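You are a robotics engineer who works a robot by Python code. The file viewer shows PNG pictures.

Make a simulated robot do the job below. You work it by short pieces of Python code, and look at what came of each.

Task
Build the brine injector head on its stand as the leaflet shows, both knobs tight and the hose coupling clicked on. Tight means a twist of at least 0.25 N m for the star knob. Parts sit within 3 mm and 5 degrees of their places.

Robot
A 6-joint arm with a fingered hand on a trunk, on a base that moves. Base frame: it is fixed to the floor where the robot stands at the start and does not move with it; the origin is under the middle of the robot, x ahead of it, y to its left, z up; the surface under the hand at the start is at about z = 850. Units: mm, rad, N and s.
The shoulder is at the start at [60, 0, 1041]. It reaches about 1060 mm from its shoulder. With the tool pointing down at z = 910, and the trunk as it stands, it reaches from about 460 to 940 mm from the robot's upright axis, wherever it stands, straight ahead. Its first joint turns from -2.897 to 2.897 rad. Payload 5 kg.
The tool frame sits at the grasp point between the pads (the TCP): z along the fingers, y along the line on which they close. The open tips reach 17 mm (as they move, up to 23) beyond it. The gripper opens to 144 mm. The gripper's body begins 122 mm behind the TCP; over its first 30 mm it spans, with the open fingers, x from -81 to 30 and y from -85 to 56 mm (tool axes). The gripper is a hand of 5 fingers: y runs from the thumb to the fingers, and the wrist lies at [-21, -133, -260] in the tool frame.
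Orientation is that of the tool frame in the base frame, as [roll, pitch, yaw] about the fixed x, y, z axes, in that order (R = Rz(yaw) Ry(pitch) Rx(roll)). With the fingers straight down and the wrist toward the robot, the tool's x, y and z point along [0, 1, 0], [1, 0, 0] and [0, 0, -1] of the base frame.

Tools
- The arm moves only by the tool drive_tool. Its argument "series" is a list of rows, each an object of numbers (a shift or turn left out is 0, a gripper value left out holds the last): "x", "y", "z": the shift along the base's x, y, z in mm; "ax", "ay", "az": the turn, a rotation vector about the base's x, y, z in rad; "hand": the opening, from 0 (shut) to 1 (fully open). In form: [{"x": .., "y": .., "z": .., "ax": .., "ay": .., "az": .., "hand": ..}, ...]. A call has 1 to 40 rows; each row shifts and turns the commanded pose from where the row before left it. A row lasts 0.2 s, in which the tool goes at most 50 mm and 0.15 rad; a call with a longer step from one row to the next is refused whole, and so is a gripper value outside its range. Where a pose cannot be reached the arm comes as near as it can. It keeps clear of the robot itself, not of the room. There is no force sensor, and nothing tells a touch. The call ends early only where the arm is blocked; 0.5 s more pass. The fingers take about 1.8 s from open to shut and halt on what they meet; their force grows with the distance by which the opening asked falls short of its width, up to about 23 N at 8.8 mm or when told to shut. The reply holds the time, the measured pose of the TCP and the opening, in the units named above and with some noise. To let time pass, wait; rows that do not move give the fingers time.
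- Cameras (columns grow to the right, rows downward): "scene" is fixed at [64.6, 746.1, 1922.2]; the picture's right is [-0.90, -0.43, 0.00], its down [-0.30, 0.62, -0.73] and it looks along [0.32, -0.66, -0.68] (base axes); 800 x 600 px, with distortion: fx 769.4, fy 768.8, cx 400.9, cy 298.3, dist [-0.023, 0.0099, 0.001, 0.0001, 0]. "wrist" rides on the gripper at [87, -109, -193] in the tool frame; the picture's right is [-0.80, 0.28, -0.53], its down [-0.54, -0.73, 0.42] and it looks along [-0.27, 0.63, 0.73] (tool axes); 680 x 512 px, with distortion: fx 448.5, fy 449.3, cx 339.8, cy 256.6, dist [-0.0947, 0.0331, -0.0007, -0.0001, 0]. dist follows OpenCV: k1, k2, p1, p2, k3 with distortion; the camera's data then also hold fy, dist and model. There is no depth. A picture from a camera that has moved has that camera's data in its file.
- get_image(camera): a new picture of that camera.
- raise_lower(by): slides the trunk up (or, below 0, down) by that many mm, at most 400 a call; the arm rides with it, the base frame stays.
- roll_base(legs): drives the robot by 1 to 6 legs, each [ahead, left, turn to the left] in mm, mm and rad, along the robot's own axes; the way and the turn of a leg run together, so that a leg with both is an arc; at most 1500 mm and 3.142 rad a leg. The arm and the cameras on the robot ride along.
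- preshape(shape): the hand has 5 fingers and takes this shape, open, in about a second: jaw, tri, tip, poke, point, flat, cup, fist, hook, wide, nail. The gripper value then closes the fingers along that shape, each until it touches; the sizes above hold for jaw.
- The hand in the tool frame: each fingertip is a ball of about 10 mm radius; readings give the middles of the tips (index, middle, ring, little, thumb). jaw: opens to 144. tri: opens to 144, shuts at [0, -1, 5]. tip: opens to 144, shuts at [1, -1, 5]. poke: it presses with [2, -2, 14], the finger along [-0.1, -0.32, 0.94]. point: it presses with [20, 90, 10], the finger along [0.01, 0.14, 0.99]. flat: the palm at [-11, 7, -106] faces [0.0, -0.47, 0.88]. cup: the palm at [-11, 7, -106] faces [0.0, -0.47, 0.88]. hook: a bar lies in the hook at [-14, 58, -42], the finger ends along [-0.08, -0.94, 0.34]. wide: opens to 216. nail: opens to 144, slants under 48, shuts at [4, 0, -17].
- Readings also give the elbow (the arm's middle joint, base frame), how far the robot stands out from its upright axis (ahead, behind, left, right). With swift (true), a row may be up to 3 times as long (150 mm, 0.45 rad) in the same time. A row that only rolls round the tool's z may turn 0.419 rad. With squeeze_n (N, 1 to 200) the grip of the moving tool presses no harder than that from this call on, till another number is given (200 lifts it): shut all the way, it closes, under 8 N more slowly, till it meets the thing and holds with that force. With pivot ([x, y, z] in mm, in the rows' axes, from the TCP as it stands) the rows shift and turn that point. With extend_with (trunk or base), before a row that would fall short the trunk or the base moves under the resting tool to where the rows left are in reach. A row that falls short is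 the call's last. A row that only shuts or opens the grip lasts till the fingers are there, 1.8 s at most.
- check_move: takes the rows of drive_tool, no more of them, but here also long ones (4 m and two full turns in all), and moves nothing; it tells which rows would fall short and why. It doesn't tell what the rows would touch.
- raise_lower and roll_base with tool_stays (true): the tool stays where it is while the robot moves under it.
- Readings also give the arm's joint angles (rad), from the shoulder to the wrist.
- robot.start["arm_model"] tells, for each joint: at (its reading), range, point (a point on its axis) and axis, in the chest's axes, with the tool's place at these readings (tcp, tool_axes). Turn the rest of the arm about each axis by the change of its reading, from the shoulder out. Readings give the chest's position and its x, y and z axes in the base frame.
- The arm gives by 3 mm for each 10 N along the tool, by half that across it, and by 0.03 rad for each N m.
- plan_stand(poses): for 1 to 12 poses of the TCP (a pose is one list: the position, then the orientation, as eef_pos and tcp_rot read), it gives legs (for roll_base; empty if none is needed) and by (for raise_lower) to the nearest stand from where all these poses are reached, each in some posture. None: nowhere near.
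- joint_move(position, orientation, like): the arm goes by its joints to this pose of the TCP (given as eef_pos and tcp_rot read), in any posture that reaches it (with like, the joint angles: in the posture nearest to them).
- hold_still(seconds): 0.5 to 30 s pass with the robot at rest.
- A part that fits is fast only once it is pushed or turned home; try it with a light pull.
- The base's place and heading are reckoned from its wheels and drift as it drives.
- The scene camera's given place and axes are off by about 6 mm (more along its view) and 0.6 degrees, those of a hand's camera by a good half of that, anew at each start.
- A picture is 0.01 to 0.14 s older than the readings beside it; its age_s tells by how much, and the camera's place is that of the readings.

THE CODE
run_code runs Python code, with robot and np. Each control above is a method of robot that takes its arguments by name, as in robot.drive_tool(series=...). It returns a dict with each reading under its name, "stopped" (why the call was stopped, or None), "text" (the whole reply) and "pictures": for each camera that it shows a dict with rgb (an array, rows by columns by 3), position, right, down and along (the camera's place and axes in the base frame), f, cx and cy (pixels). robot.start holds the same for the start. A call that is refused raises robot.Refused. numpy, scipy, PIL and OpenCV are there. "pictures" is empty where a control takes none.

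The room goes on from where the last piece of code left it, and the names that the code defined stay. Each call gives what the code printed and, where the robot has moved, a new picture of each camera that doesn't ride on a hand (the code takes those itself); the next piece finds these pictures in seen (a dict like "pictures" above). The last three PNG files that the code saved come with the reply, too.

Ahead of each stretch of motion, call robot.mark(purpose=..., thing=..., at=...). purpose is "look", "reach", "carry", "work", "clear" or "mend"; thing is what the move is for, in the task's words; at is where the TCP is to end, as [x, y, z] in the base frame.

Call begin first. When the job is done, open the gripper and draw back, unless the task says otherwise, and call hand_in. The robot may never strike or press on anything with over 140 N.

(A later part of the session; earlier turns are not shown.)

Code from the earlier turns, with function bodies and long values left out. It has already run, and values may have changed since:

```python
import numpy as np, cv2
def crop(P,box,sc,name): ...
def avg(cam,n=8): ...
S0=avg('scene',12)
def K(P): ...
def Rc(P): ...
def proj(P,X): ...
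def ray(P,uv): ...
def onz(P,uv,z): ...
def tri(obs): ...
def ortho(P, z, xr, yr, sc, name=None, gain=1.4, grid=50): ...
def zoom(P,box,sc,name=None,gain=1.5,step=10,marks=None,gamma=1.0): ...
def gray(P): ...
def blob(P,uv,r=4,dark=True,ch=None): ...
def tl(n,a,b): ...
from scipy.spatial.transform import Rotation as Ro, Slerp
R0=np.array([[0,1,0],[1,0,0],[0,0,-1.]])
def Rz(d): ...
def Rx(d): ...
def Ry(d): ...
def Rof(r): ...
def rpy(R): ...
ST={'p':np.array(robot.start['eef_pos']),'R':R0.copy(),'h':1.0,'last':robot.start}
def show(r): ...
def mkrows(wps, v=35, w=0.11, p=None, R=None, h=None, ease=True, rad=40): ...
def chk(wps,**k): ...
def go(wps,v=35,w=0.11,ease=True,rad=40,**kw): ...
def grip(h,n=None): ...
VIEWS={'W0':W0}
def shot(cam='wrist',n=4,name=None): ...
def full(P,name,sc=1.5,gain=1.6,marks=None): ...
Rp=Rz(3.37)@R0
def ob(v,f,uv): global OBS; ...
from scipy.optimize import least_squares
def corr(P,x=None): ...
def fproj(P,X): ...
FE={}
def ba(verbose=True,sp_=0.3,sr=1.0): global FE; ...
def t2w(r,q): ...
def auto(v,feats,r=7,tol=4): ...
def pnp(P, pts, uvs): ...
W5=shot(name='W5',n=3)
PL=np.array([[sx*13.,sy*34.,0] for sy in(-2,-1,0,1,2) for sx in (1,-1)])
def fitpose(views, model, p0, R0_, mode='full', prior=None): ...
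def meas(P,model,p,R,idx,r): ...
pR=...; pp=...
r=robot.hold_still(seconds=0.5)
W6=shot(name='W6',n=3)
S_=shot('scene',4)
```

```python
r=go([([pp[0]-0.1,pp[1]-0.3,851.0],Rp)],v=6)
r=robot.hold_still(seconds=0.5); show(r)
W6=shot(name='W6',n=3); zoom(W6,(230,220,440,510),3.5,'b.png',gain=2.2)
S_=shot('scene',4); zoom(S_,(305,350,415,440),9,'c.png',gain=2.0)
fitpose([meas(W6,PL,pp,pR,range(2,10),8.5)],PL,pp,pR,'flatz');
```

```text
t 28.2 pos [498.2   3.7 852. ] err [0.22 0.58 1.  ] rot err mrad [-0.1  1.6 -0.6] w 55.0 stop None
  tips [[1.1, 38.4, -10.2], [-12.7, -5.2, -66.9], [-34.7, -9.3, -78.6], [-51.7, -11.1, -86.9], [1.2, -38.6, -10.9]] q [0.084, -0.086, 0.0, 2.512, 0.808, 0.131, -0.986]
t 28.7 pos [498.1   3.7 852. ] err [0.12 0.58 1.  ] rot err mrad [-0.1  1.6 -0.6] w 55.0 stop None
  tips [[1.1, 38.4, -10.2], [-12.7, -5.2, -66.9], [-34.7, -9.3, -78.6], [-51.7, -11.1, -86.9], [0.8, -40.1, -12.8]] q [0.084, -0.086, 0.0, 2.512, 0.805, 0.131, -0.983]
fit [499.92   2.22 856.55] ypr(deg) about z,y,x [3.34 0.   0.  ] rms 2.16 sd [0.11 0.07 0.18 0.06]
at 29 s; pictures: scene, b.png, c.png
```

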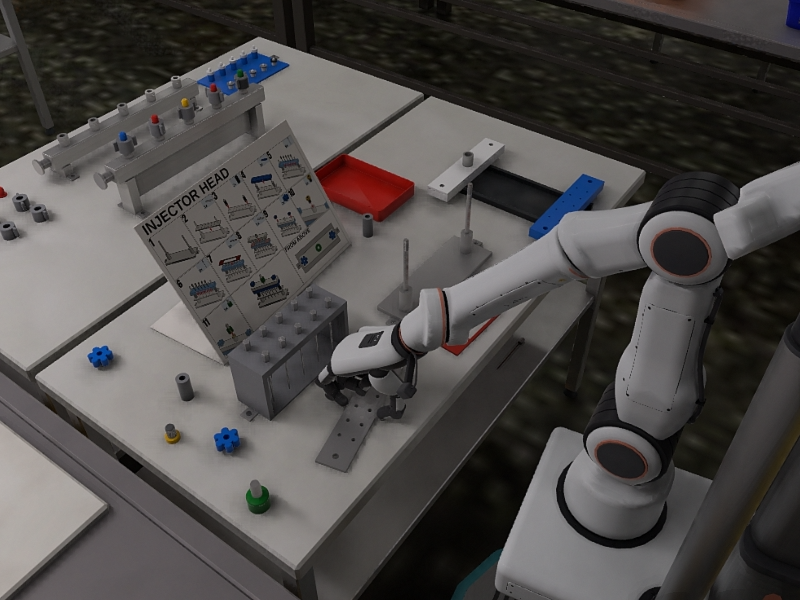

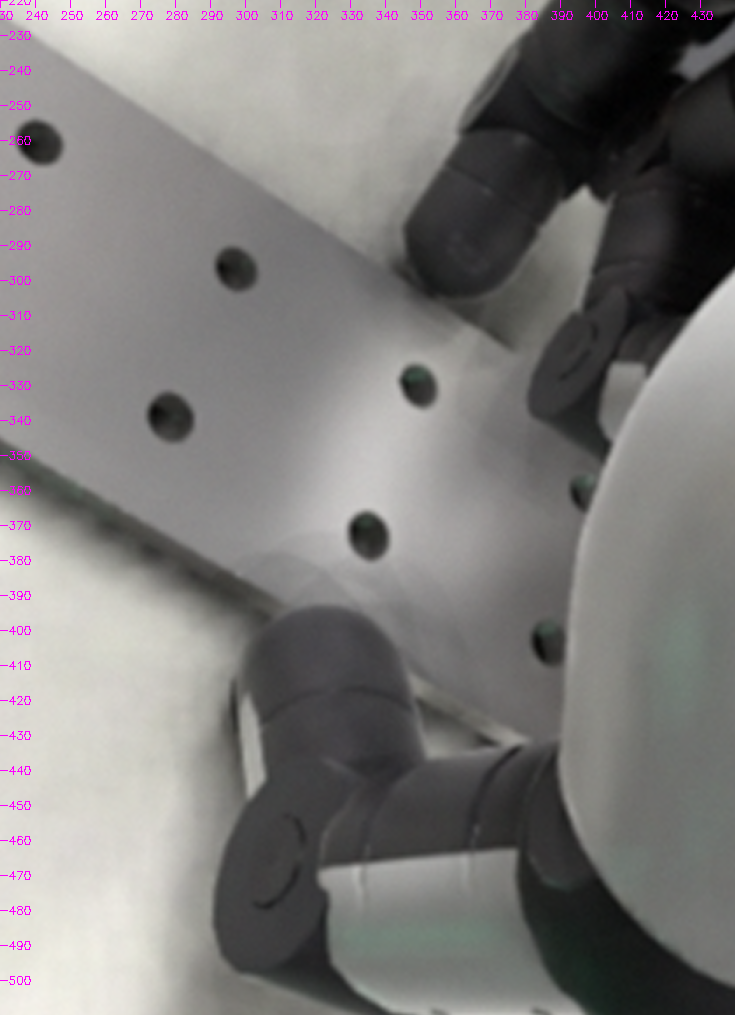

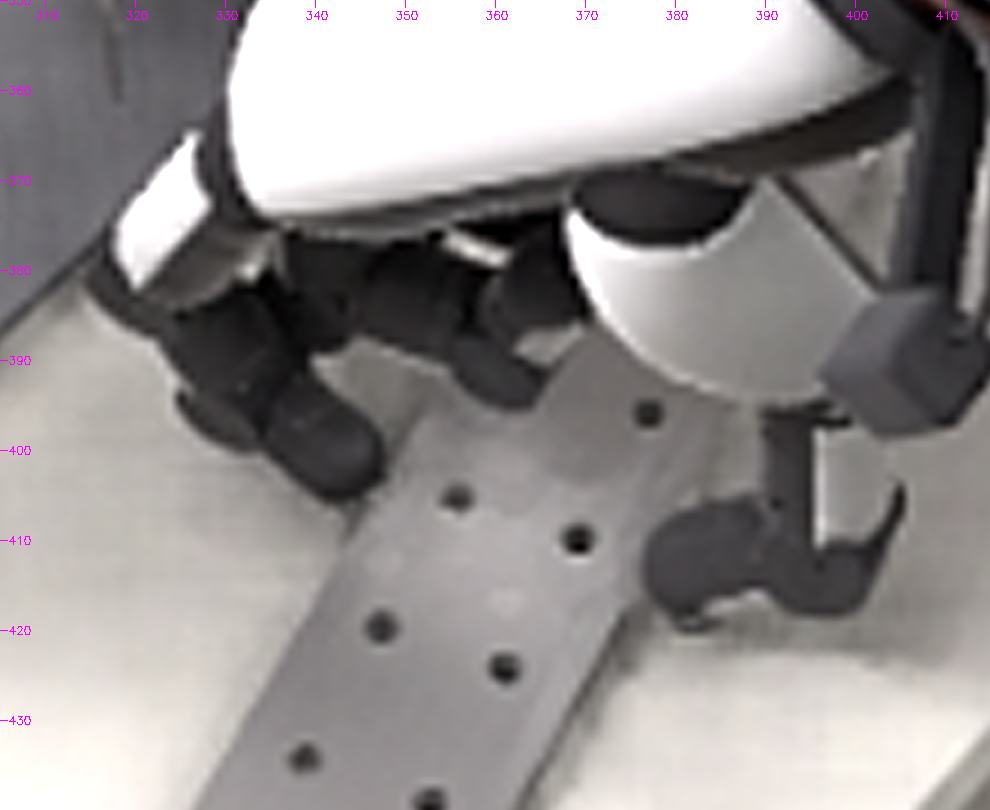

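```python
r=robot.drive_tool(series=[dict(z=-2.0),dict(z=-1.0,hand=0.0),dict(z=-1.0),dict(z=0),dict(z=0),dict(z=0)],squeeze_n=7); ST['p']=ST['p']+[0,0,-4]; ST['h']=0; show(r)
r=robot.hold_still(seconds=0.5); show(r)
W6=shot(name='W7',n=3); zoom(W6,(230,220,440,510),3.5,'b.png',gain=2.2)
S_=shot('scene',4); zoom(S_,(305,350,415,440),9,'c.png',gain=2.0)
fitpose([meas(W6,PL,pp,pR,range(4,10),8.5)],PL,pp,pR,'flatz');
```

```text
t 30.3 pos [498.6   4.4 846.4] err [ 0.62  1.28 -0.6 ] rot err mrad [-0.1  1.6 -0.6] w 49.4 stop None
  tips [[2.8, 34.1, -15.7], [-11.9, -4.8, -76.9], [-35.2, -9.2, -86.8], [-52.5, -10.1, -95.9], [1.8, -35.4, -15.1]] q [0.084, -0.073, 0.0, 2.513, 0.911, 0.12, -1.086]
t 30.8 pos [498.5   4.5 846.4] err [ 0.52  1.38 -0.6 ] rot err mrad [-0.1  1.6 -0.6] w 49.4 stop None
  tips [[2.8, 34.1, -15.7], [-11.9, -4.8, -76.9], [-36.2, -8.1, -87.8], [-51.7, -9.3, -96.4], [1.8, -35.4, -15.1]] q [0.084, -0.073, 0.0, 2.513, 0.911, 0.12, -1.084]
fit [497.94   2.77 856.41] ypr(deg) about z,y,x [3.4 0.  0. ] rms 0.86 sd [0.16 0.08 0.26 0.08]
at 31 s; pictures: scene, b.png, c.png
```

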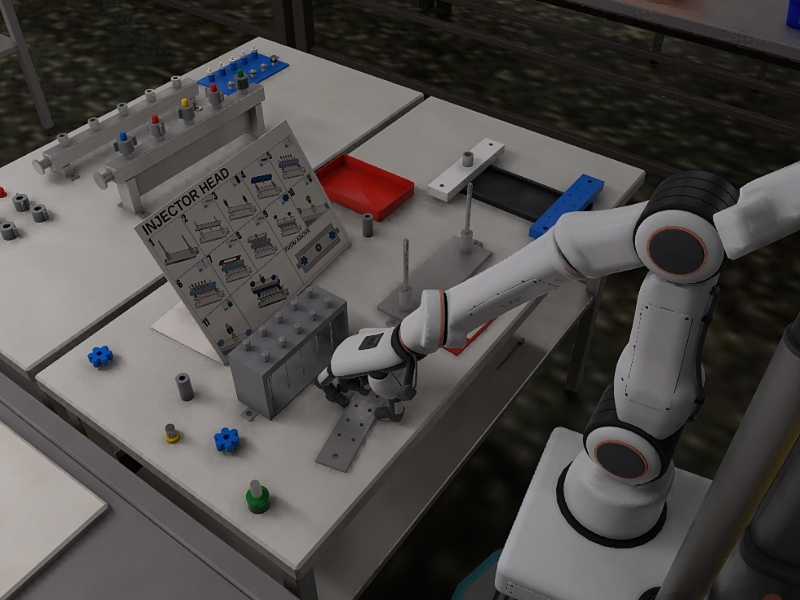

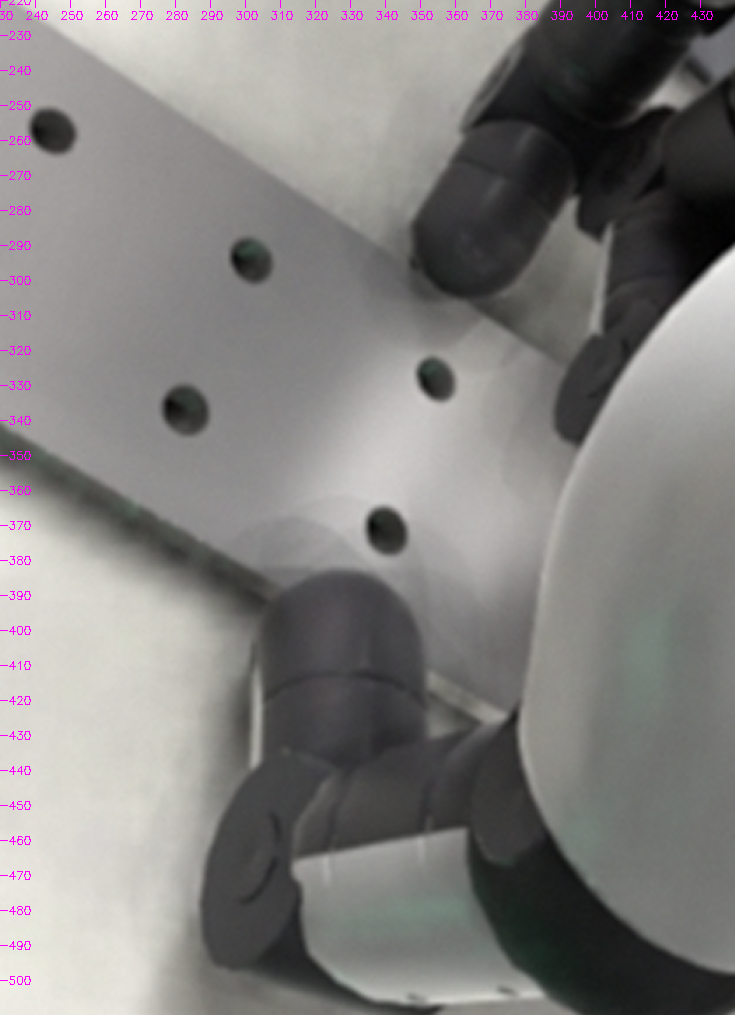

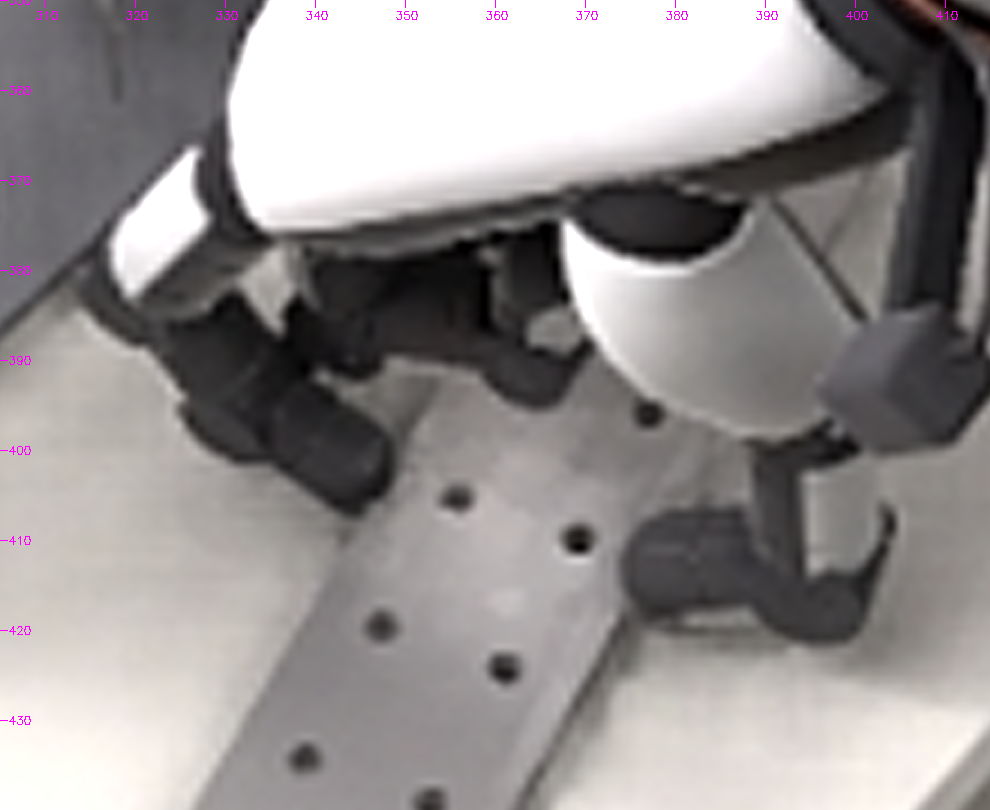

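```python
robot.mark(purpose='carry',thing='guide plate',at=[519,-368,905])
r=robot.drive_tool(series=[dict(z=-1.5),dict(z=-1.0),dict(z=0)]); ST['p']=ST['p']+[0,0,-2.5]; show(r)
r=robot.drive_tool(series=[dict(hand=0.0),dict(z=3),dict(z=6),dict(z=8)],squeeze_n=12); ST['p']=ST['p']+[0,0,17]; show(r)
W6=shot(name='W8',n=3); zoom(W6,(40,150,440,510),2.5,'b.png',gain=1.8)
S_=shot('scene',4); zoom(S_,(295,340,425,480),7,'c.png',gain=2.0)
```

```text
t 31.5 pos [500.1   3.2 847.6] err [2.12 0.08 3.1 ] rot err mrad [-0.   0.6 -0.6] w 48.9 stop None
  tips [[2.8, 34.1, -15.7], [-11.9, -4.8, -76.9], [-36.2, -8.1, -87.8], [-51.7, -9.3, -96.4], [2.3, -35.6, -15.4]] q [0.086, -0.066, 0.0, 2.513, 0.981, 0.117, -1.152]
t 32.9 pos [498.    3.5 861. ] err [ 0.02  0.38 -0.5 ] rot err mrad [-0.1  1.6 -0.6] w 33.2 stop None
  tips [[3.0, 24.5, -16.4], [-11.8, -4.7, -67.6], [-34.7, -10.0, -78.9], [-51.1, -10.8, -87.7], [3.1, -28.1, -18.1]] q [0.082, -0.108, 0.0, 2.505, 0.641, 0.155, -0.827]
at 34 s; pictures: scene, b.png, c.png
```

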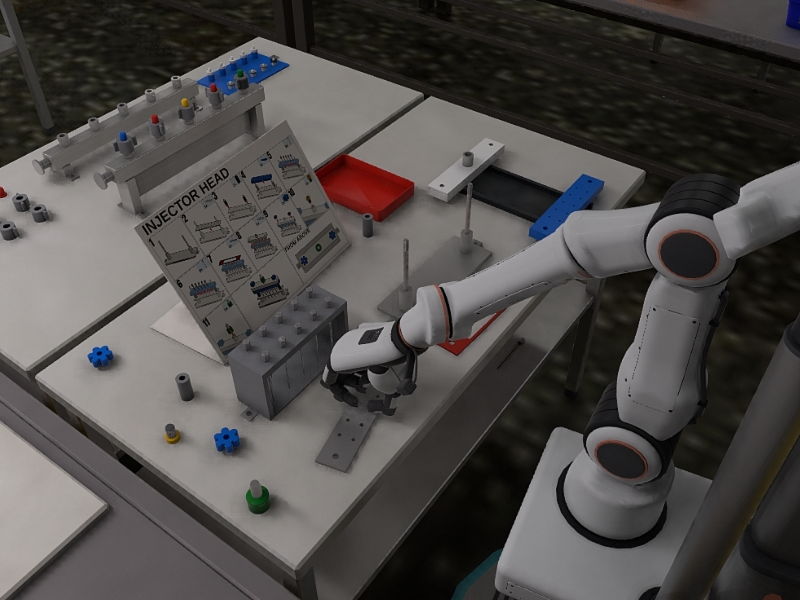

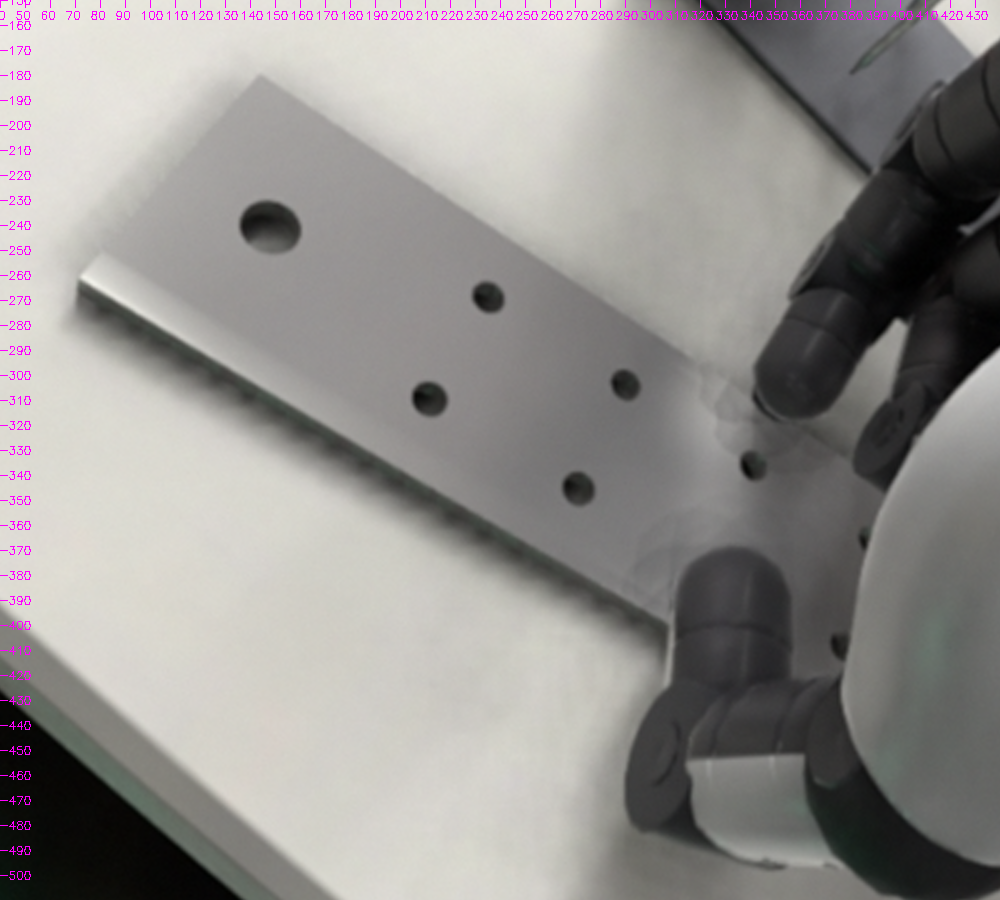

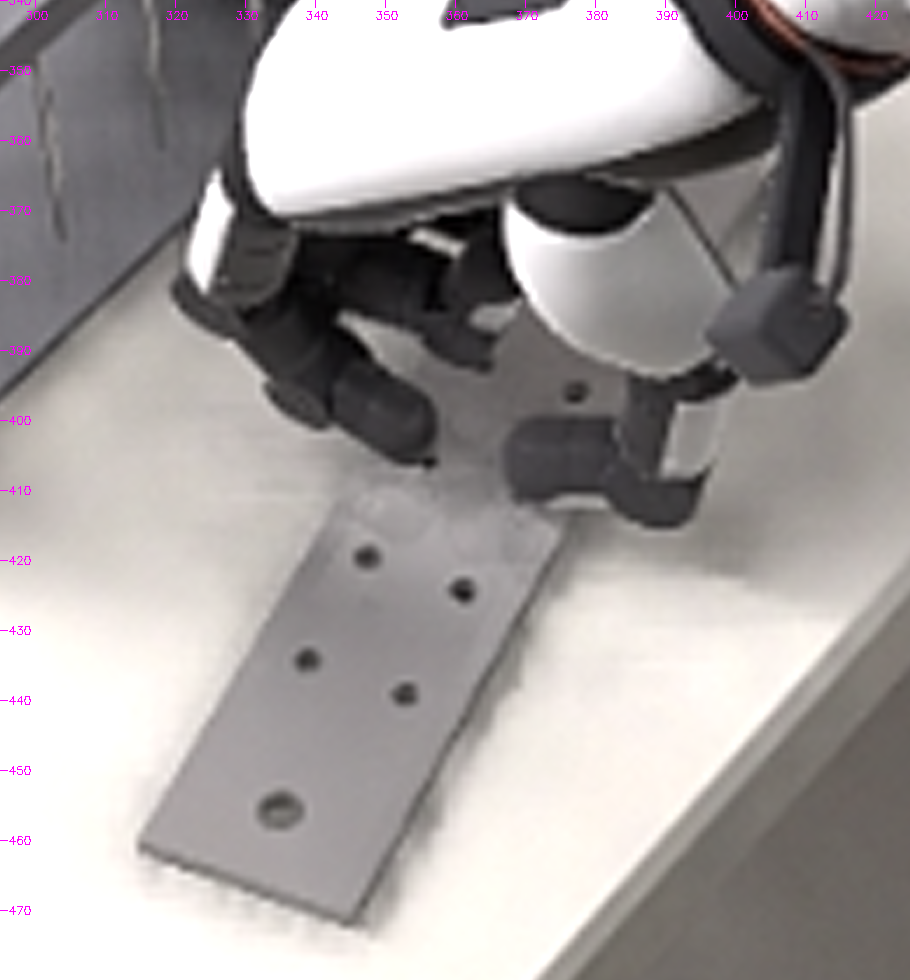

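```python
W8=VIEWS['W8']
full(W8,'a.png',1.3)
zoom(S0,(280,350,480,590),4,'b.png',gain=1.6)
Sc=corr(S0)
for z in (862,):
  for x in (440,420,410):
    print(x,robot.plan_stand(poses=[[x,0,z]+rpy(Rz(-5)@Ry(-8)@R0),[498,3,866]+rpy(Rp),[519,-368,1060]+rpy(Rz(-10.5)@Ry(-8)@R0),[519,-368,915]+rpy(Rz(-10.5)@Ry(-8)@R0)])['text'][:400])
print(robot.plan_stand(poses=[[603,-745,885]+rpy(Rz(-10.5)@R0)])['text'][:400])
print(robot.plan_stand(poses=[[337,-695,885]+rpy(Rz(-10.5)@R0)])['text'][:400])
print(robot.plan_stand(poses=[[991,114,872]+rpy(Rz(0)@R0)])['text'][:400])
```

```text
440 legs: [[-75.0, -75.0, 0.0]]
by: 0.0
420 legs: [[-75.0, -75.0, 0.0]]
by: -100.0
410 legs: [[-75.0, -75.0, 0.0]]
by: -100.0
legs: [[75.0, -225.0, 0.0]]
by: 100.0
legs: [[0.0, -150.0, 0.0]]
by: 0.0
legs: [[225.0, 0.0, 0.0]]
by: 100.0
at 34 s; pictures: scene, a.png, b.png
```

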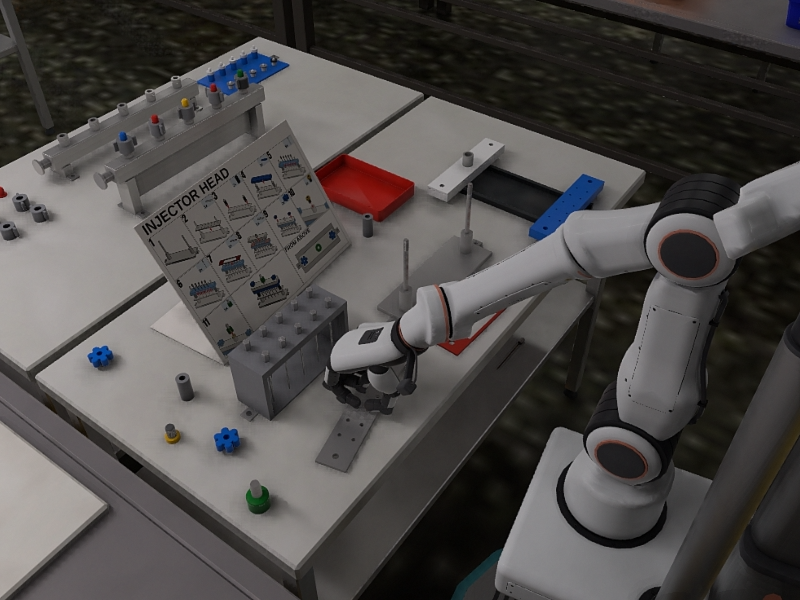

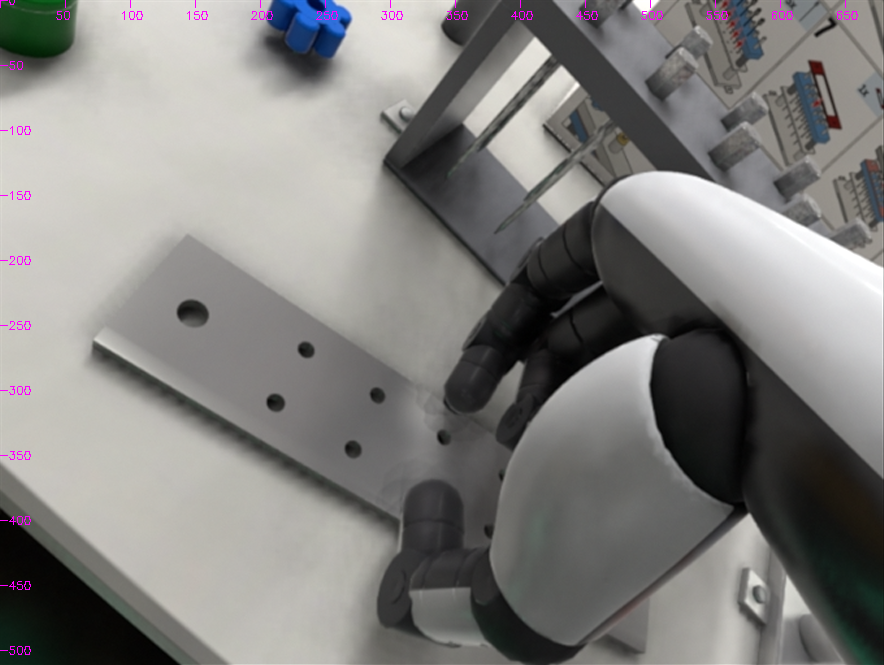

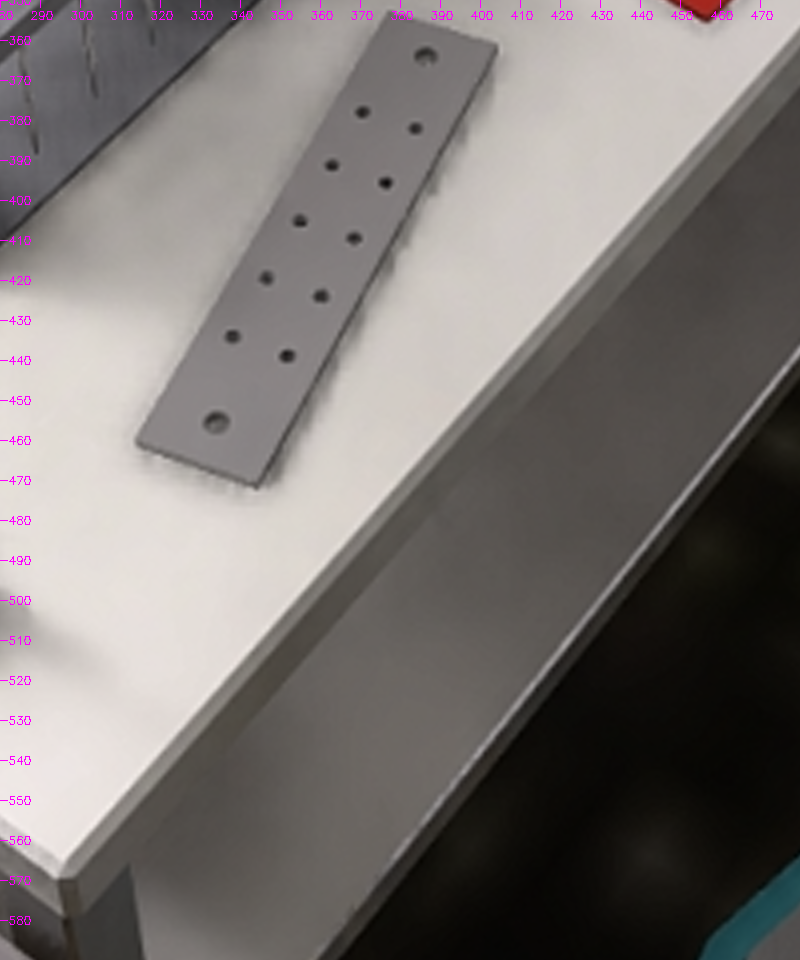

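```python
AM=robot.start['arm_model']; JI=[0,1,3,4,5,6]
AX=np.array(AM['axis']); PT=np.array(AM['point']); Q0=np.array(AM['at']); RNG=np.array(AM['range'])
def fk(q):
    R=np.eye(3); t=np.zeros(3); Ja=[];Jp=[]
    for j in JI:
        a=AX[j]/np.linalg.norm(AX[j]); Ja.append(R@a); Jp.append(R@PT[j]+t)
        Rj=Ro.from_rotvec(a*(q[j]-Q0[j])).as_matrix(); tj=PT[j]-Rj@PT[j]; t=R@tj+t; R=R@Rj
    p=R@np.array(AM['tcp'])+t; RR=R@np.array(AM['tool_axes']).T
    return p,RR,np.array(Ja),np.array(Jp)
def ik(p,R,q,chest=(0,0,1041.5,0),it=60):
    q=np.array(q,float); Rb=Rz(chest[3]); p=Rb.T@(np.array(p,float)-np.array(chest[:3])); R=Rb.T@R
    for i in range(it):
        pp,RR,Ja,Jp=fk(q); e=np.r_[p-pp,300*Ro.from_matrix(R@RR.T).as_rotvec()]
        if np.linalg.norm(e)<0.3: break
        J=np.r_[np.cross(Ja,pp-Jp).T,300*Ja.T]; dq=J.T@np.linalg.solve(J@J.T+100*np.eye(6),e)
        dq*=min(1,0.3/np.abs(dq).max()); q[JI]+=dq; q=np.clip(q,RNG[:,0],RNG[:,1])
    return q,np.linalg.norm(e)
r=ST['last']; print(fk(r['joint angles'])[0]+r['chest position'],r['eef_pos'],r['chest position'],r['robot x, y, heading'])
print('edge',onz(Sc,[(295.5,565),(400,448),(478,359)],850),onz(Sc,[(299,569.5),(400,453.5)],846))
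print(onz(corr(W8),[(0,355),(180,511)],850),onz(corr(W8),[(0,368),(168,511)],846))
q0=np.array(robot.start['joint angles'])
T={'edge':([418,0,862],Rz(-5)@Ry(-8)@R0),'plate':([498,3,866],Rp),'standhi':([519,-368,1060],Rz(-10.5)@Ry(-8)@R0),'standlo':([519,-368,915],Rz(-10.5)@Ry(-8)@R0),
'sp1':([798,111,880],R0),'sp2':([720,-445,880],Rz(-25)@R0),'blue':([337,-695,880],Rz(-10.5)@R0),'lid':([603,-745,880],Rz(-10.5)@R0),'k2':([991,114,868],Rz(5)@R0),'k2t':([991,114,868],Rz(5)@Ry(-25)@R0),'gask':([394,-322,860],Rz(-13)@R0),'needle':([650,-20,985],Rz(-10.5)@R0)}
for ch in [(0,0,1041,0),(0,0,941,0),(0,0,841,0),(-60,-60,1041,0),(-60,-60,941,0),(-40,-200,1041,0),(0,-200,941,0)]:
    print(ch)
    for n,(p,R) in T.items():
        q,e=ik(p,R,q0,ch); print('   ',n,q[JI],'ERR %.0f'%e if e>1 else '')
```

```text
[497.34   4.86 862.24] [498.0, 3.5, 861.0] [-0.4, 1.2, 1041.4] [-0.6, -2.7, -0.0]
edge [[ 450.54  304.67  850.  ]
 [ 402.58   46.42  850.  ]
 [ 358.91 -200.12  850.  ]] [[443.53 306.9  846.  ]
 [398.94  53.93 846.  ]]
[[419.66 127.59 850.  ]
 [404.01  36.52 850.  ]] [[416.46 125.08 846.  ]
 [402.35  39.95 846.  ]]
(0, 0, 1041, 0)
    edge [ 0.03 -0.72  2.57 -0.29  0.18  0.24] ERR 271
    plate [ 0.08 -0.12  2.5   0.58  0.17 -0.77] 
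    standhi [ 0.89  0.06  1.84  0.51  0.87 -1.36] 
    standlo [ 0.89  0.22  2.02  0.96  0.62 -1.76] 
    sp1 [-0.15  0.61  1.47 -0.34  0.49  0.19] 
    sp2 [ 0.66  0.78  1.19  0.09  0.63 -0.56] 
    blue [ 1.37  0.91  0.97  0.32  1.29 -1.81] 
    lid [ 1.07  1.43  0.05  0.08  1.42 -1.31] ERR 74
    k2 [-0.1   1.22  0.46 -0.25  0.9  -0.21] ERR 35
    k2t [-0.1   1.02  1.01 -0.39  0.04  0.38] 
    gask [ 1.    0.06  2.32  0.91  0.58 -1.82] 
    needle [ 0.04  0.09  1.94 -0.33  0.56  0.15] 
(0, 0, 941, 0)
    edge [ 0.03 -0.74  2.57 -0.22  0.45  0.02] ERR 109
    plate [ 0.08 -0.31  2.38  0.08  0.5  -0.43] 
    standhi [ 0.89  0.03  1.63  0.31  1.09 -1.23] 
    standlo [ 0.89  0.09  1.91  0.63  0.78 -1.46] 
    sp1 [-0.15  0.52  1.36 -0.34  0.72  0.06] 
    sp2 [ 0.66  0.71  1.07 -0.03  0.86 -0.55] 
    blue [ 1.37  0.86  0.81  0.19  1.5  -1.75] 
    lid [ 1.07  1.32  0.03  0.02  1.54 -1.29] ERR 88
    k2 [-0.1   1.17  0.33 -0.31  1.13 -0.28] ERR 52
    k2t [-0.1   0.91  0.95 -0.13  0.23  0.02] 
    gask [ 1.   -0.11  2.22  0.53  0.79 -1.48] 
    needle [ 0.04  0.02  1.76 -0.35  0.84  0.  ] 
(0, 0, 841, 0)
    edge [ 0.03 -0.79  2.5  -0.26  0.75 -0.11] 
    plate [ 0.08 -0.4   2.2  -0.08  0.82 -0.43] 
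    standhi [ 0.89  0.07  1.33  0.14  1.35 -1.16] 
    standlo [ 0.89  0.03  1.73  0.4   0.99 -1.28] 
    sp1 [-0.15  0.49  1.17 -0.38  0.99 -0.07] 
    sp2 [ 0.65  0.71  0.82 -0.16  1.15 -0.58] 
    blue [ 1.37  0.99  0.34 -0.01  1.87 -1.71] 
    lid [ 1.07  1.03  0.37  0.07  1.47 -1.28] ERR 111
    k2 [-0.1   1.17  0.12 -0.38  1.36 -0.35] ERR 76
    k2t [-0.1   0.87  0.78 -0.16  0.47 -0.08] 
    gask [ 1.   -0.21  2.06  0.3   1.03 -1.33] 
    needle [ 0.04  0.02  1.52 -0.41  1.13 -0.13] 
(-60, -60, 1041, 0)
    edge [-0.21 -0.22  2.57 -1.95  0.26  2.05] ERR 81
    plate [-0.09  0.04  2.33 -0.19  0.15  0.15] 
    standhi [ 0.7   0.05  1.84  0.45  0.74 -1.11] 
    standlo [ 0.71  0.22  2.03  1.    0.47 -1.58] 
    sp1 [-0.22  0.82  1.12 -0.42  0.67  0.21] 
    sp2 [ 0.53  0.83  1.1  -0.06  0.66 -0.34] 
    blue [ 1.26  0.76  1.23  0.41  1.11 -1.74] 
    lid [ 0.97  1.44  0.03  0.06  1.39 -1.21] ERR 57
    k2 [-0.16  1.27  0.4  -0.28  0.9  -0.12] ERR 96
    k2t [-0.17  1.41  0.29 -0.3   0.43  0.11] ERR 9
    gask [ 0.77  0.04  2.35  0.97  0.42 -1.6 ] 
    needle [-0.08  0.25  1.73 -0.47  0.64  0.32] 
(-60, -60, 941, 0)
    edge [-0.21 -0.45  2.55 -0.77  0.4   0.76] 
    plate [-0.09 -0.13  2.22 -0.17  0.47 -0.04] 
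    standhi [ 0.7   0.02  1.63  0.23  0.98 -0.99] 
    standlo [ 0.71  0.09  1.91  0.58  0.64 -1.21] 
    sp1 [-0.22  0.76  0.99 -0.43  0.9   0.08] 
    sp2 [ 0.53  0.77  0.97 -0.15  0.89 -0.37] 
    blue [ 1.26  0.68  1.1   0.27  1.3  -1.66] 
    lid [ 0.97  1.12  0.41  0.1   1.31 -1.2 ] ERR 70
    k2 [-0.16  1.19  0.33 -0.32  1.06 -0.17] ERR 110
    k2t [-0.17  1.42  0.03 -0.3   0.7  -0.04] ERR 15
    gask [ 0.77 -0.14  2.25  0.47  0.64 -1.18] 
    needle [-0.08  0.19  1.56 -0.47  0.9   0.14] 
(-40, -200, 1041, 0)
    edge [-0.7  -0.07  2.54 -1.62  0.61  1.91] 
    plate [-0.47  0.09  2.27 -1.04  0.34  1.17] 
    standhi [ 0.45 -0.21  2.11  0.24  0.58 -0.68] 
    standlo [ 0.45 -0.02  2.31  1.1   0.23 -1.4 ] 
    sp1 [-0.42  0.92  0.96 -0.61  0.82  0.44] 
    sp2 [ 0.35  0.6   1.49 -0.25  0.47  0.07] 
    blue [ 1.22  0.39  1.82  0.61  0.89 -1.85] 
    lid [ 0.88  0.9   0.99  0.31  0.95 -1.25] 
    k2 [-0.32  1.23  0.48 -0.37  0.79  0.12] ERR 100
    k2t [-0.35  1.33  0.44 -0.68  0.4   0.57] ERR 28
    gask [ 0.44 -0.24  2.57  0.78  0.2  -1.04] ERR 45
    needle [-0.35  0.28  1.69 -0.73  0.77  0.67] 
(0, -200, 941, 0)
    edge [-0.8  -0.39  2.52 -1.2   0.84  1.34] 
    plate [-0.52 -0.17  2.27 -0.72  0.61  0.72] 
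    standhi [ 0.5  -0.34  1.98  0.08  0.9  -0.7 ] 
    standlo [ 0.5  -0.27  2.28  0.42  0.5  -0.86] 
    sp1 [-0.45  0.71  1.06 -0.62  0.94  0.38] 
    sp2 [ 0.37  0.4   1.54 -0.24  0.65 -0.05] 
    blue [ 1.29  0.24  1.76  0.42  1.12 -1.78] 
    lid [ 0.92  0.74  1.01  0.22  1.11 -1.26] 
    k2 [-0.34  1.16  0.37 -0.44  1.08  0.02] ERR 89
    k2t [-0.37  1.18  0.46 -0.69  0.57  0.48] 
    gask [ 0.51 -0.57  2.57  0.18  0.61 -0.69] ERR 13
    needle [-0.38  0.12  1.65 -0.71  1.    0.5 ]
at 34 s; pictures: none, as the robot has not moved
```

```python
T['edge']=([412,0,862],Rz(-8)@Ry(-8)@R0)
T['k2t']=([991,114,868],Rz(10)@Ry(-35)@R0)
T['green']=([560,238,880],Rz(15)@R0); T['yel']=([765,196,865],Rz(15)@R0)
for ch in [(-40,-200,941,0),(-40,-180,921,0),(-30,-170,901,0)]:
    print(ch)
    for n,(p,R) in T.items():
        q,e=ik(p,R,q0,ch); print('   ',n,q[JI],'ERR %.0f'%e if e>1 else '')
```

```text
(-40, -200, 941, 0)
    edge [-0.74 -0.29  2.44 -1.21  0.82  1.37] 
    plate [-0.47 -0.07  2.17 -0.67  0.58  0.65] 
    standhi [ 0.45 -0.24  1.89  0.05  0.86 -0.62] 
    standlo [ 0.45 -0.17  2.19  0.38  0.46 -0.76] 
    sp1 [-0.42  0.87  0.8  -0.6   1.05  0.27] 
    sp2 [ 0.35  0.5   1.39 -0.27  0.71 -0.04] 
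    blue [ 1.22  0.27  1.72  0.42  1.07 -1.7 ] 
    lid [ 0.88  0.85  0.84  0.16  1.16 -1.18] 
    k2 [-0.32  1.19  0.34 -0.41  1.07  0.  ] ERR 122
    k2t [-0.33  1.28  0.39 -0.69  0.31  0.56] 
    gask [ 0.44 -0.44  2.5   0.15  0.54 -0.56] 
    needle [-0.35  0.23  1.52 -0.69  1.01  0.45] 
    green [-0.74  0.39  1.56 -0.67  0.77  0.58] 
    yel [-0.5   0.88  0.81 -0.45  0.96  0.07] 
(-40, -180, 921, 0)
    edge [-0.69 -0.36  2.44 -1.15  0.82  1.24] 
    plate [-0.42 -0.12  2.16 -0.59  0.61  0.52] 
    standhi [ 0.49 -0.21  1.82  0.06  0.93 -0.69] 
    standlo [ 0.49 -0.16  2.13  0.37  0.54 -0.82] 
    sp1 [-0.4   0.83  0.81 -0.59  1.07  0.22] 
    sp2 [ 0.38  0.51  1.32 -0.26  0.77 -0.11] 
    blue [ 1.23  0.31  1.62  0.37  1.14 -1.68] 
    lid [ 0.9   0.94  0.63  0.09  1.3  -1.19] 
    k2 [-0.3   1.17  0.33 -0.41  1.09 -0.03] ERR 121
    k2t [-0.31  1.2   0.49 -0.64  0.27  0.53] 
    gask [ 0.5  -0.44  2.44  0.17  0.62 -0.67] 
    needle [-0.32  0.2   1.5  -0.66  1.04  0.38] 
    green [-0.72  0.34  1.58 -0.64  0.79  0.51] 
    yel [-0.48  0.83  0.84 -0.43  0.98  0.03] 
(-30, -170, 901, 0)
    edge [-0.68 -0.44  2.44 -1.1   0.87  1.14] 
    plate [-0.4  -0.18  2.17 -0.56  0.66  0.44] 
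    standhi [ 0.53 -0.22  1.78  0.06  1.   -0.73] 
    standlo [ 0.53 -0.19  2.1   0.34  0.61 -0.85] 
    sp1 [-0.39  0.77  0.87 -0.58  1.07  0.21] 
    sp2 [ 0.4   0.49  1.31 -0.24  0.81 -0.16] 
    blue [ 1.25  0.31  1.56  0.33  1.21 -1.68] 
    lid [ 0.92  0.97  0.52  0.05  1.39 -1.2 ] 
    k2 [-0.29  1.14  0.33 -0.41  1.13 -0.05] ERR 114
    k2t [-0.3   1.09  0.64 -0.7   0.23  0.61] 
    gask [ 0.55 -0.47  2.42  0.17  0.7  -0.74] 
    needle [-0.31  0.17  1.5  -0.65  1.08  0.33] 
    green [-0.71  0.28  1.6  -0.63  0.82  0.48] 
    yel [-0.47  0.77  0.9  -0.43  0.98  0.02]
at 34 s; pictures: none, as the robot has not moved
```

```python
robot.mark(purpose='mend',thing='guide plate',at=[498,3,892])
Rg=Rz(3.3)@Ry(1.5)@R0
r=go([([498,3,892],Rg)],v=15,squeeze_n=200)
r=robot.preshape(shape='tri'); ST['h']=1.0; show(r)
r=robot.raise_lower(by=-110,tool_stays=True); show(r); print(r['text'][:200])
r=robot.roll_base(legs=[[-35,-190,0]],tool_stays=True); show(r); print(r['text'])
W9=shot(name='W9',n=3); full(W9,'a.png',1.3)
```

```text
t 35.3 pos [497.    3.2 892. ] err [-1.   0.2  0. ] rot err mrad [-2.8 -2.8 -0.4] w 0.0 stop None
  tips [[5.7, 4.4, -15.7], [-12.2, -5.8, -76.2], [-35.5, -8.9, -87.2], [-51.8, -9.8, -95.3], [1.9, -8.4, -19.0]] q [0.08, -0.173, 0.0, 2.461, 0.25, 0.286, -0.497]
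t 36.2 pos [497.1   3.2 891.7] err [-0.9  0.2 -0.3] rot err mrad [-1.8 -2.7 -0.4] w 133.1 stop None
  tips [[11.4, 78.2, 5.9], [-13.1, 72.5, 5.6], [-35.3, -9.6, -83.8], [-51.9, -12.2, -90.6], [0.1, -78.1, 4.3]] q [0.08, -0.171, 0.0, 2.461, 0.251, 0.288, -0.501]
t 38.4 pos [497.5   3.1 892.5] err [-0.5  0.1  0.5] rot err mrad [-1.8 -2.7 -0.4] w 138.0 stop None
  tips [[11.9, 79.1, 4.4], [-12.4, 82.5, 5.5], [-34.1, -10.1, -77.7], [-51.6, -11.9, -87.9], [-0.1, -82.9, 2.5]] q [0.08, -0.337, 0.0, 2.307, -0.019, 0.649, -0.407]
t: 38.4
eef_pos: [497.5, 3.1, 892.5]
tcp_rot: [-3.118, 0.002, 1.628]
width: 138.0
shape: tri
fingertips: [[11.9, 79.1, 4.4], [-12.4, 82.5, 5.5], [-34.1, -10.1, -77.7], [-51.6, -11.9, -87.9], [-0.1, -8
t 42.7 pos [498.2   6.4 892. ] err [0.2 3.4 0. ] rot err mrad [-4.   0.2  2.6] w 138.0 stop None
  tips [[11.9, 79.1, 4.4], [-12.4, 82.5, 5.5], [-34.1, -10.1, -77.7], [-51.6, -11.9, -87.9], [-0.1, -82.9, 2.5]] q [-0.443, -0.126, 0.0, 2.121, -0.579, 0.698, 0.473]
t: 42.7
eef_pos: [498.2, 6.4, 892.0]
tcp_rot: [-3.115, 0.004, 1.631]
width: 138.0
shape: tri
fingertips: [[11.9, 79.1, 4.4], [-12.4, 82.5, 5.5], [-34.1, -10.1, -77.7], [-51.6, -11.9, -87.9], [-0.1, -82.9, 2.5]]
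joint angles: [-0.443, -0.126, 0.0, 2.121, -0.579, 0.698, 0.473]
elbow: [22.7, -192.5, 1287.5]
trunk travel left (down, up): [-342.0, 248.0]
robot x, y, heading: [-32.1, -184.2, -0.002]
stands out: [643.0, 319.0, 319.0, 319.0]
chest position: [-33.4, -187.4, 932.7]
chest axes: [[1.0, 0.0021, -0.0005], [-0.0021, 1.0, -0.0008], [0.0005, 0.0008, 1.0]]
at 43 s; pictures: scene, a.png
```

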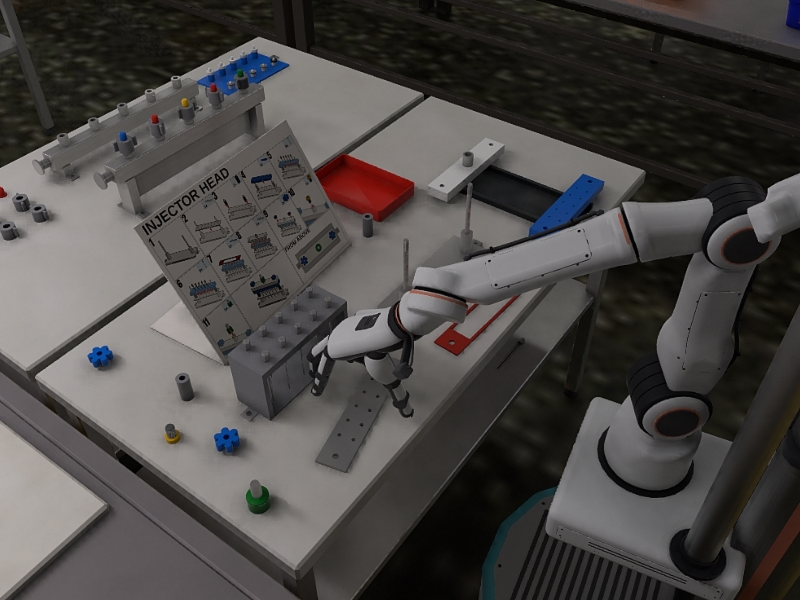

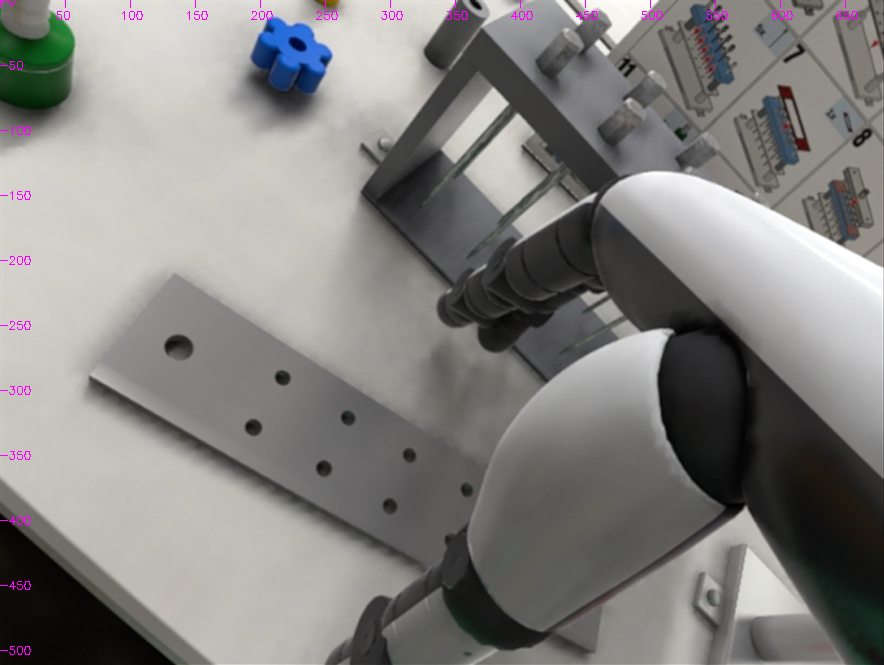

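```python
ST['p']=np.array(ST['last']['eef_pos'])
pp,pR=fitpose([meas(W9,PL,np.array([498,3,856.1]),Rz(3.3),[2,4,5,6,7,8,9],8.5)],PL,np.array([498,3,856.1]),Rz(3.3),'flatz')
Q=corr(W9); print('k1',onz(Q,blob(W9,fproj(Q,FE['k1'])[0],9),FE['k1'][2]),FE['k1'])
S_=shot('scene',4); 
fitpose([meas(S_,PL,np.array([498,3,856.1]),Rz(3.3),[5,6,7,8,9],3)],PL,np.array([498,3,856.1]),Rz(3.3),'flat')
r=go([([pp[0]-1,pp[1],880],Rg,0.47)],v=8)
r=go([([pp[0]-1,pp[1],867.5],Rg)],v=6)
W10=shot(name='W10',n=2); zoom(W10,(200,230,440,510),3.2,'a.png',gain=2.0)
fitpose([meas(W10,PL,pp,pR,[4,5,6,7,8,9],8.5)],PL,pp,pR,'flatz');
```

```text
fit [498.19   4.63 856.36] ypr(deg) about z,y,x [3.57 0.   0.  ] rms 0.72 sd [0.14 0.08 0.29 0.07]
k1 [[667.37 172.67 874.64]] [666.57 168.8  874.64]
fit [497.4    1.89 856.1 ] ypr(deg) about z,y,x [3.11 0.   0.  ] rms 0.31 sd [0.29 0.18 0.34]
t 46.8 pos [496.3   2.7 880.3] err [-0.89 -1.93  0.3 ] rot err mrad [-2.9 -1.8  4.6] w 65.7 stop None
  tips [[12.4, 42.9, 6.6], [-13.2, 42.0, 4.6], [-34.7, -9.9, -79.5], [-51.6, -11.6, -87.7], [-0.4, -43.2, 3.4]] q [-0.438, -0.122, 0.0, 2.147, -0.585, 0.661, 0.497]
t 48.0 pos [497.1   4.5 866.9] err [-0.09 -0.13 -0.6 ] rot err mrad [-2.9 -1.8  4.6] w 66.9 stop None
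  tips [[11.8, 43.9, 5.7], [-12.9, 44.0, 4.7], [-34.7, -9.9, -79.5], [-52.5, -12.3, -88.1], [0.2, -44.7, 3.8]] q [-0.438, -0.105, 0.0, 2.161, -0.597, 0.627, 0.532]
fit [499.14   4.89 855.99] ypr(deg) about z,y,x [3.45 0.   0.  ] rms 0.7 sd [0.17 0.08 0.3  0.09]
at 48 s; pictures: scene, a.png
```

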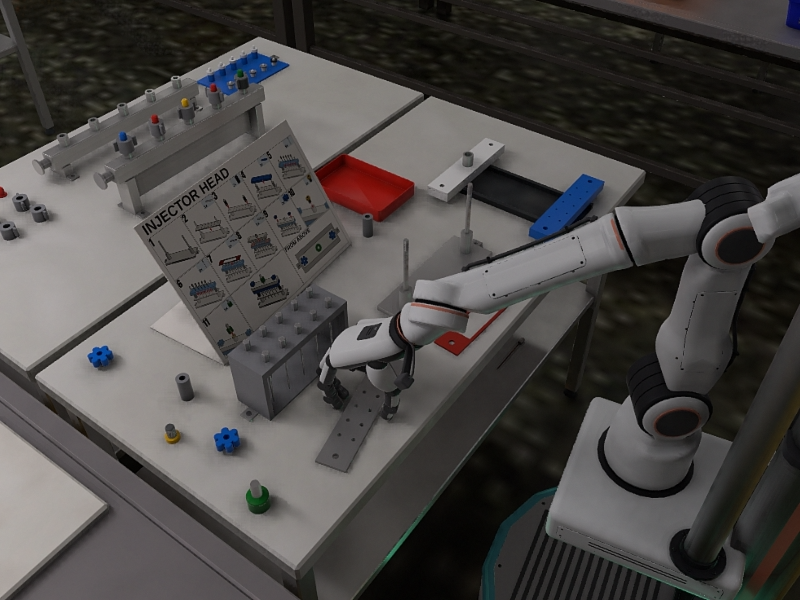

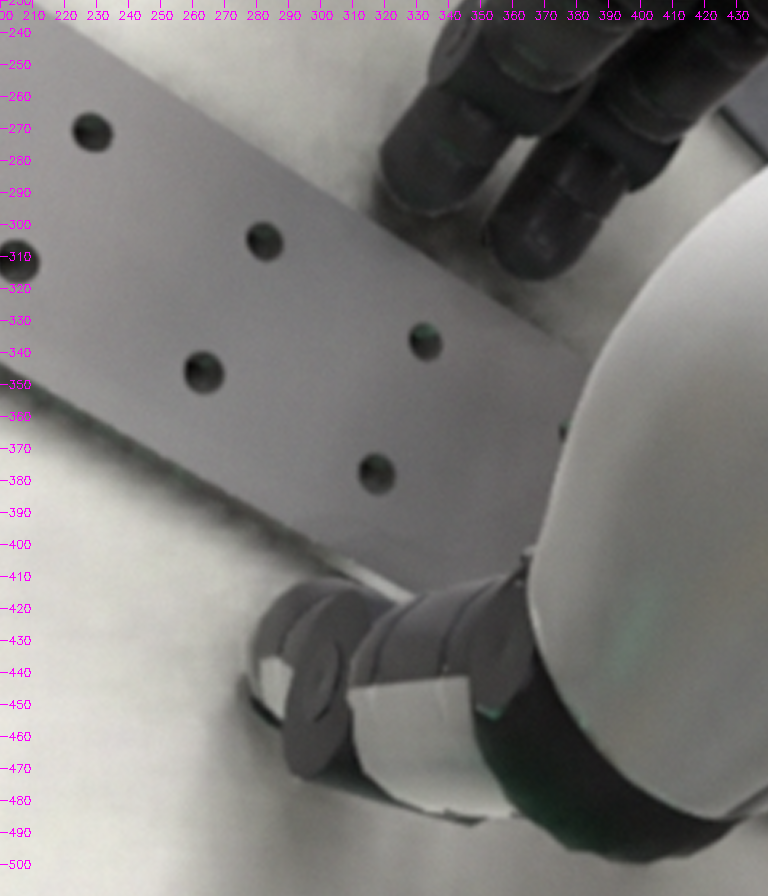

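```python
robot.mark(purpose='work',thing='guide plate',at=[407,-1,867])
n=Rz(3.4)@np.array([1,0,0.])
r=go([(ST['p']-90*n,)],v=10)
W11=shot(name='W11',n=3); full(W11,'a.png',1.3)
pp,pR=fitpose([meas(W11,PL,np.array([499,4.8,856.1])-84*n,pR,[4,5,6,7,8,9],9)],PL,np.array([499,4.8,856.1])-84*n,pR,'flatz');
S_=shot('scene',4); zoom(S_,(320,350,470,510),6,'c.png',gain=1.8)
```

```text
t 50.7 pos [407.   -1.4 869.9] err [-0.34 -0.69  2.4 ] rot err mrad [-4.4 -9.9  2.6] w 66.9 stop None
  tips [[12.2, 44.2, 6.2], [-12.1, 44.3, 5.6], [-34.7, -9.9, -79.5], [-52.5, -12.3, -88.1], [0.2, -44.7, 3.8]] q [-0.552, -0.354, 0.0, 2.382, -0.695, 0.707, 0.658]
fit [419.42  -2.24 855.88] ypr(deg) about z,y,x [6.68 0.   0.  ] rms 0.62 sd [0.18 0.08 0.32 0.09]
at 51 s; pictures: scene, a.png, c.png
```

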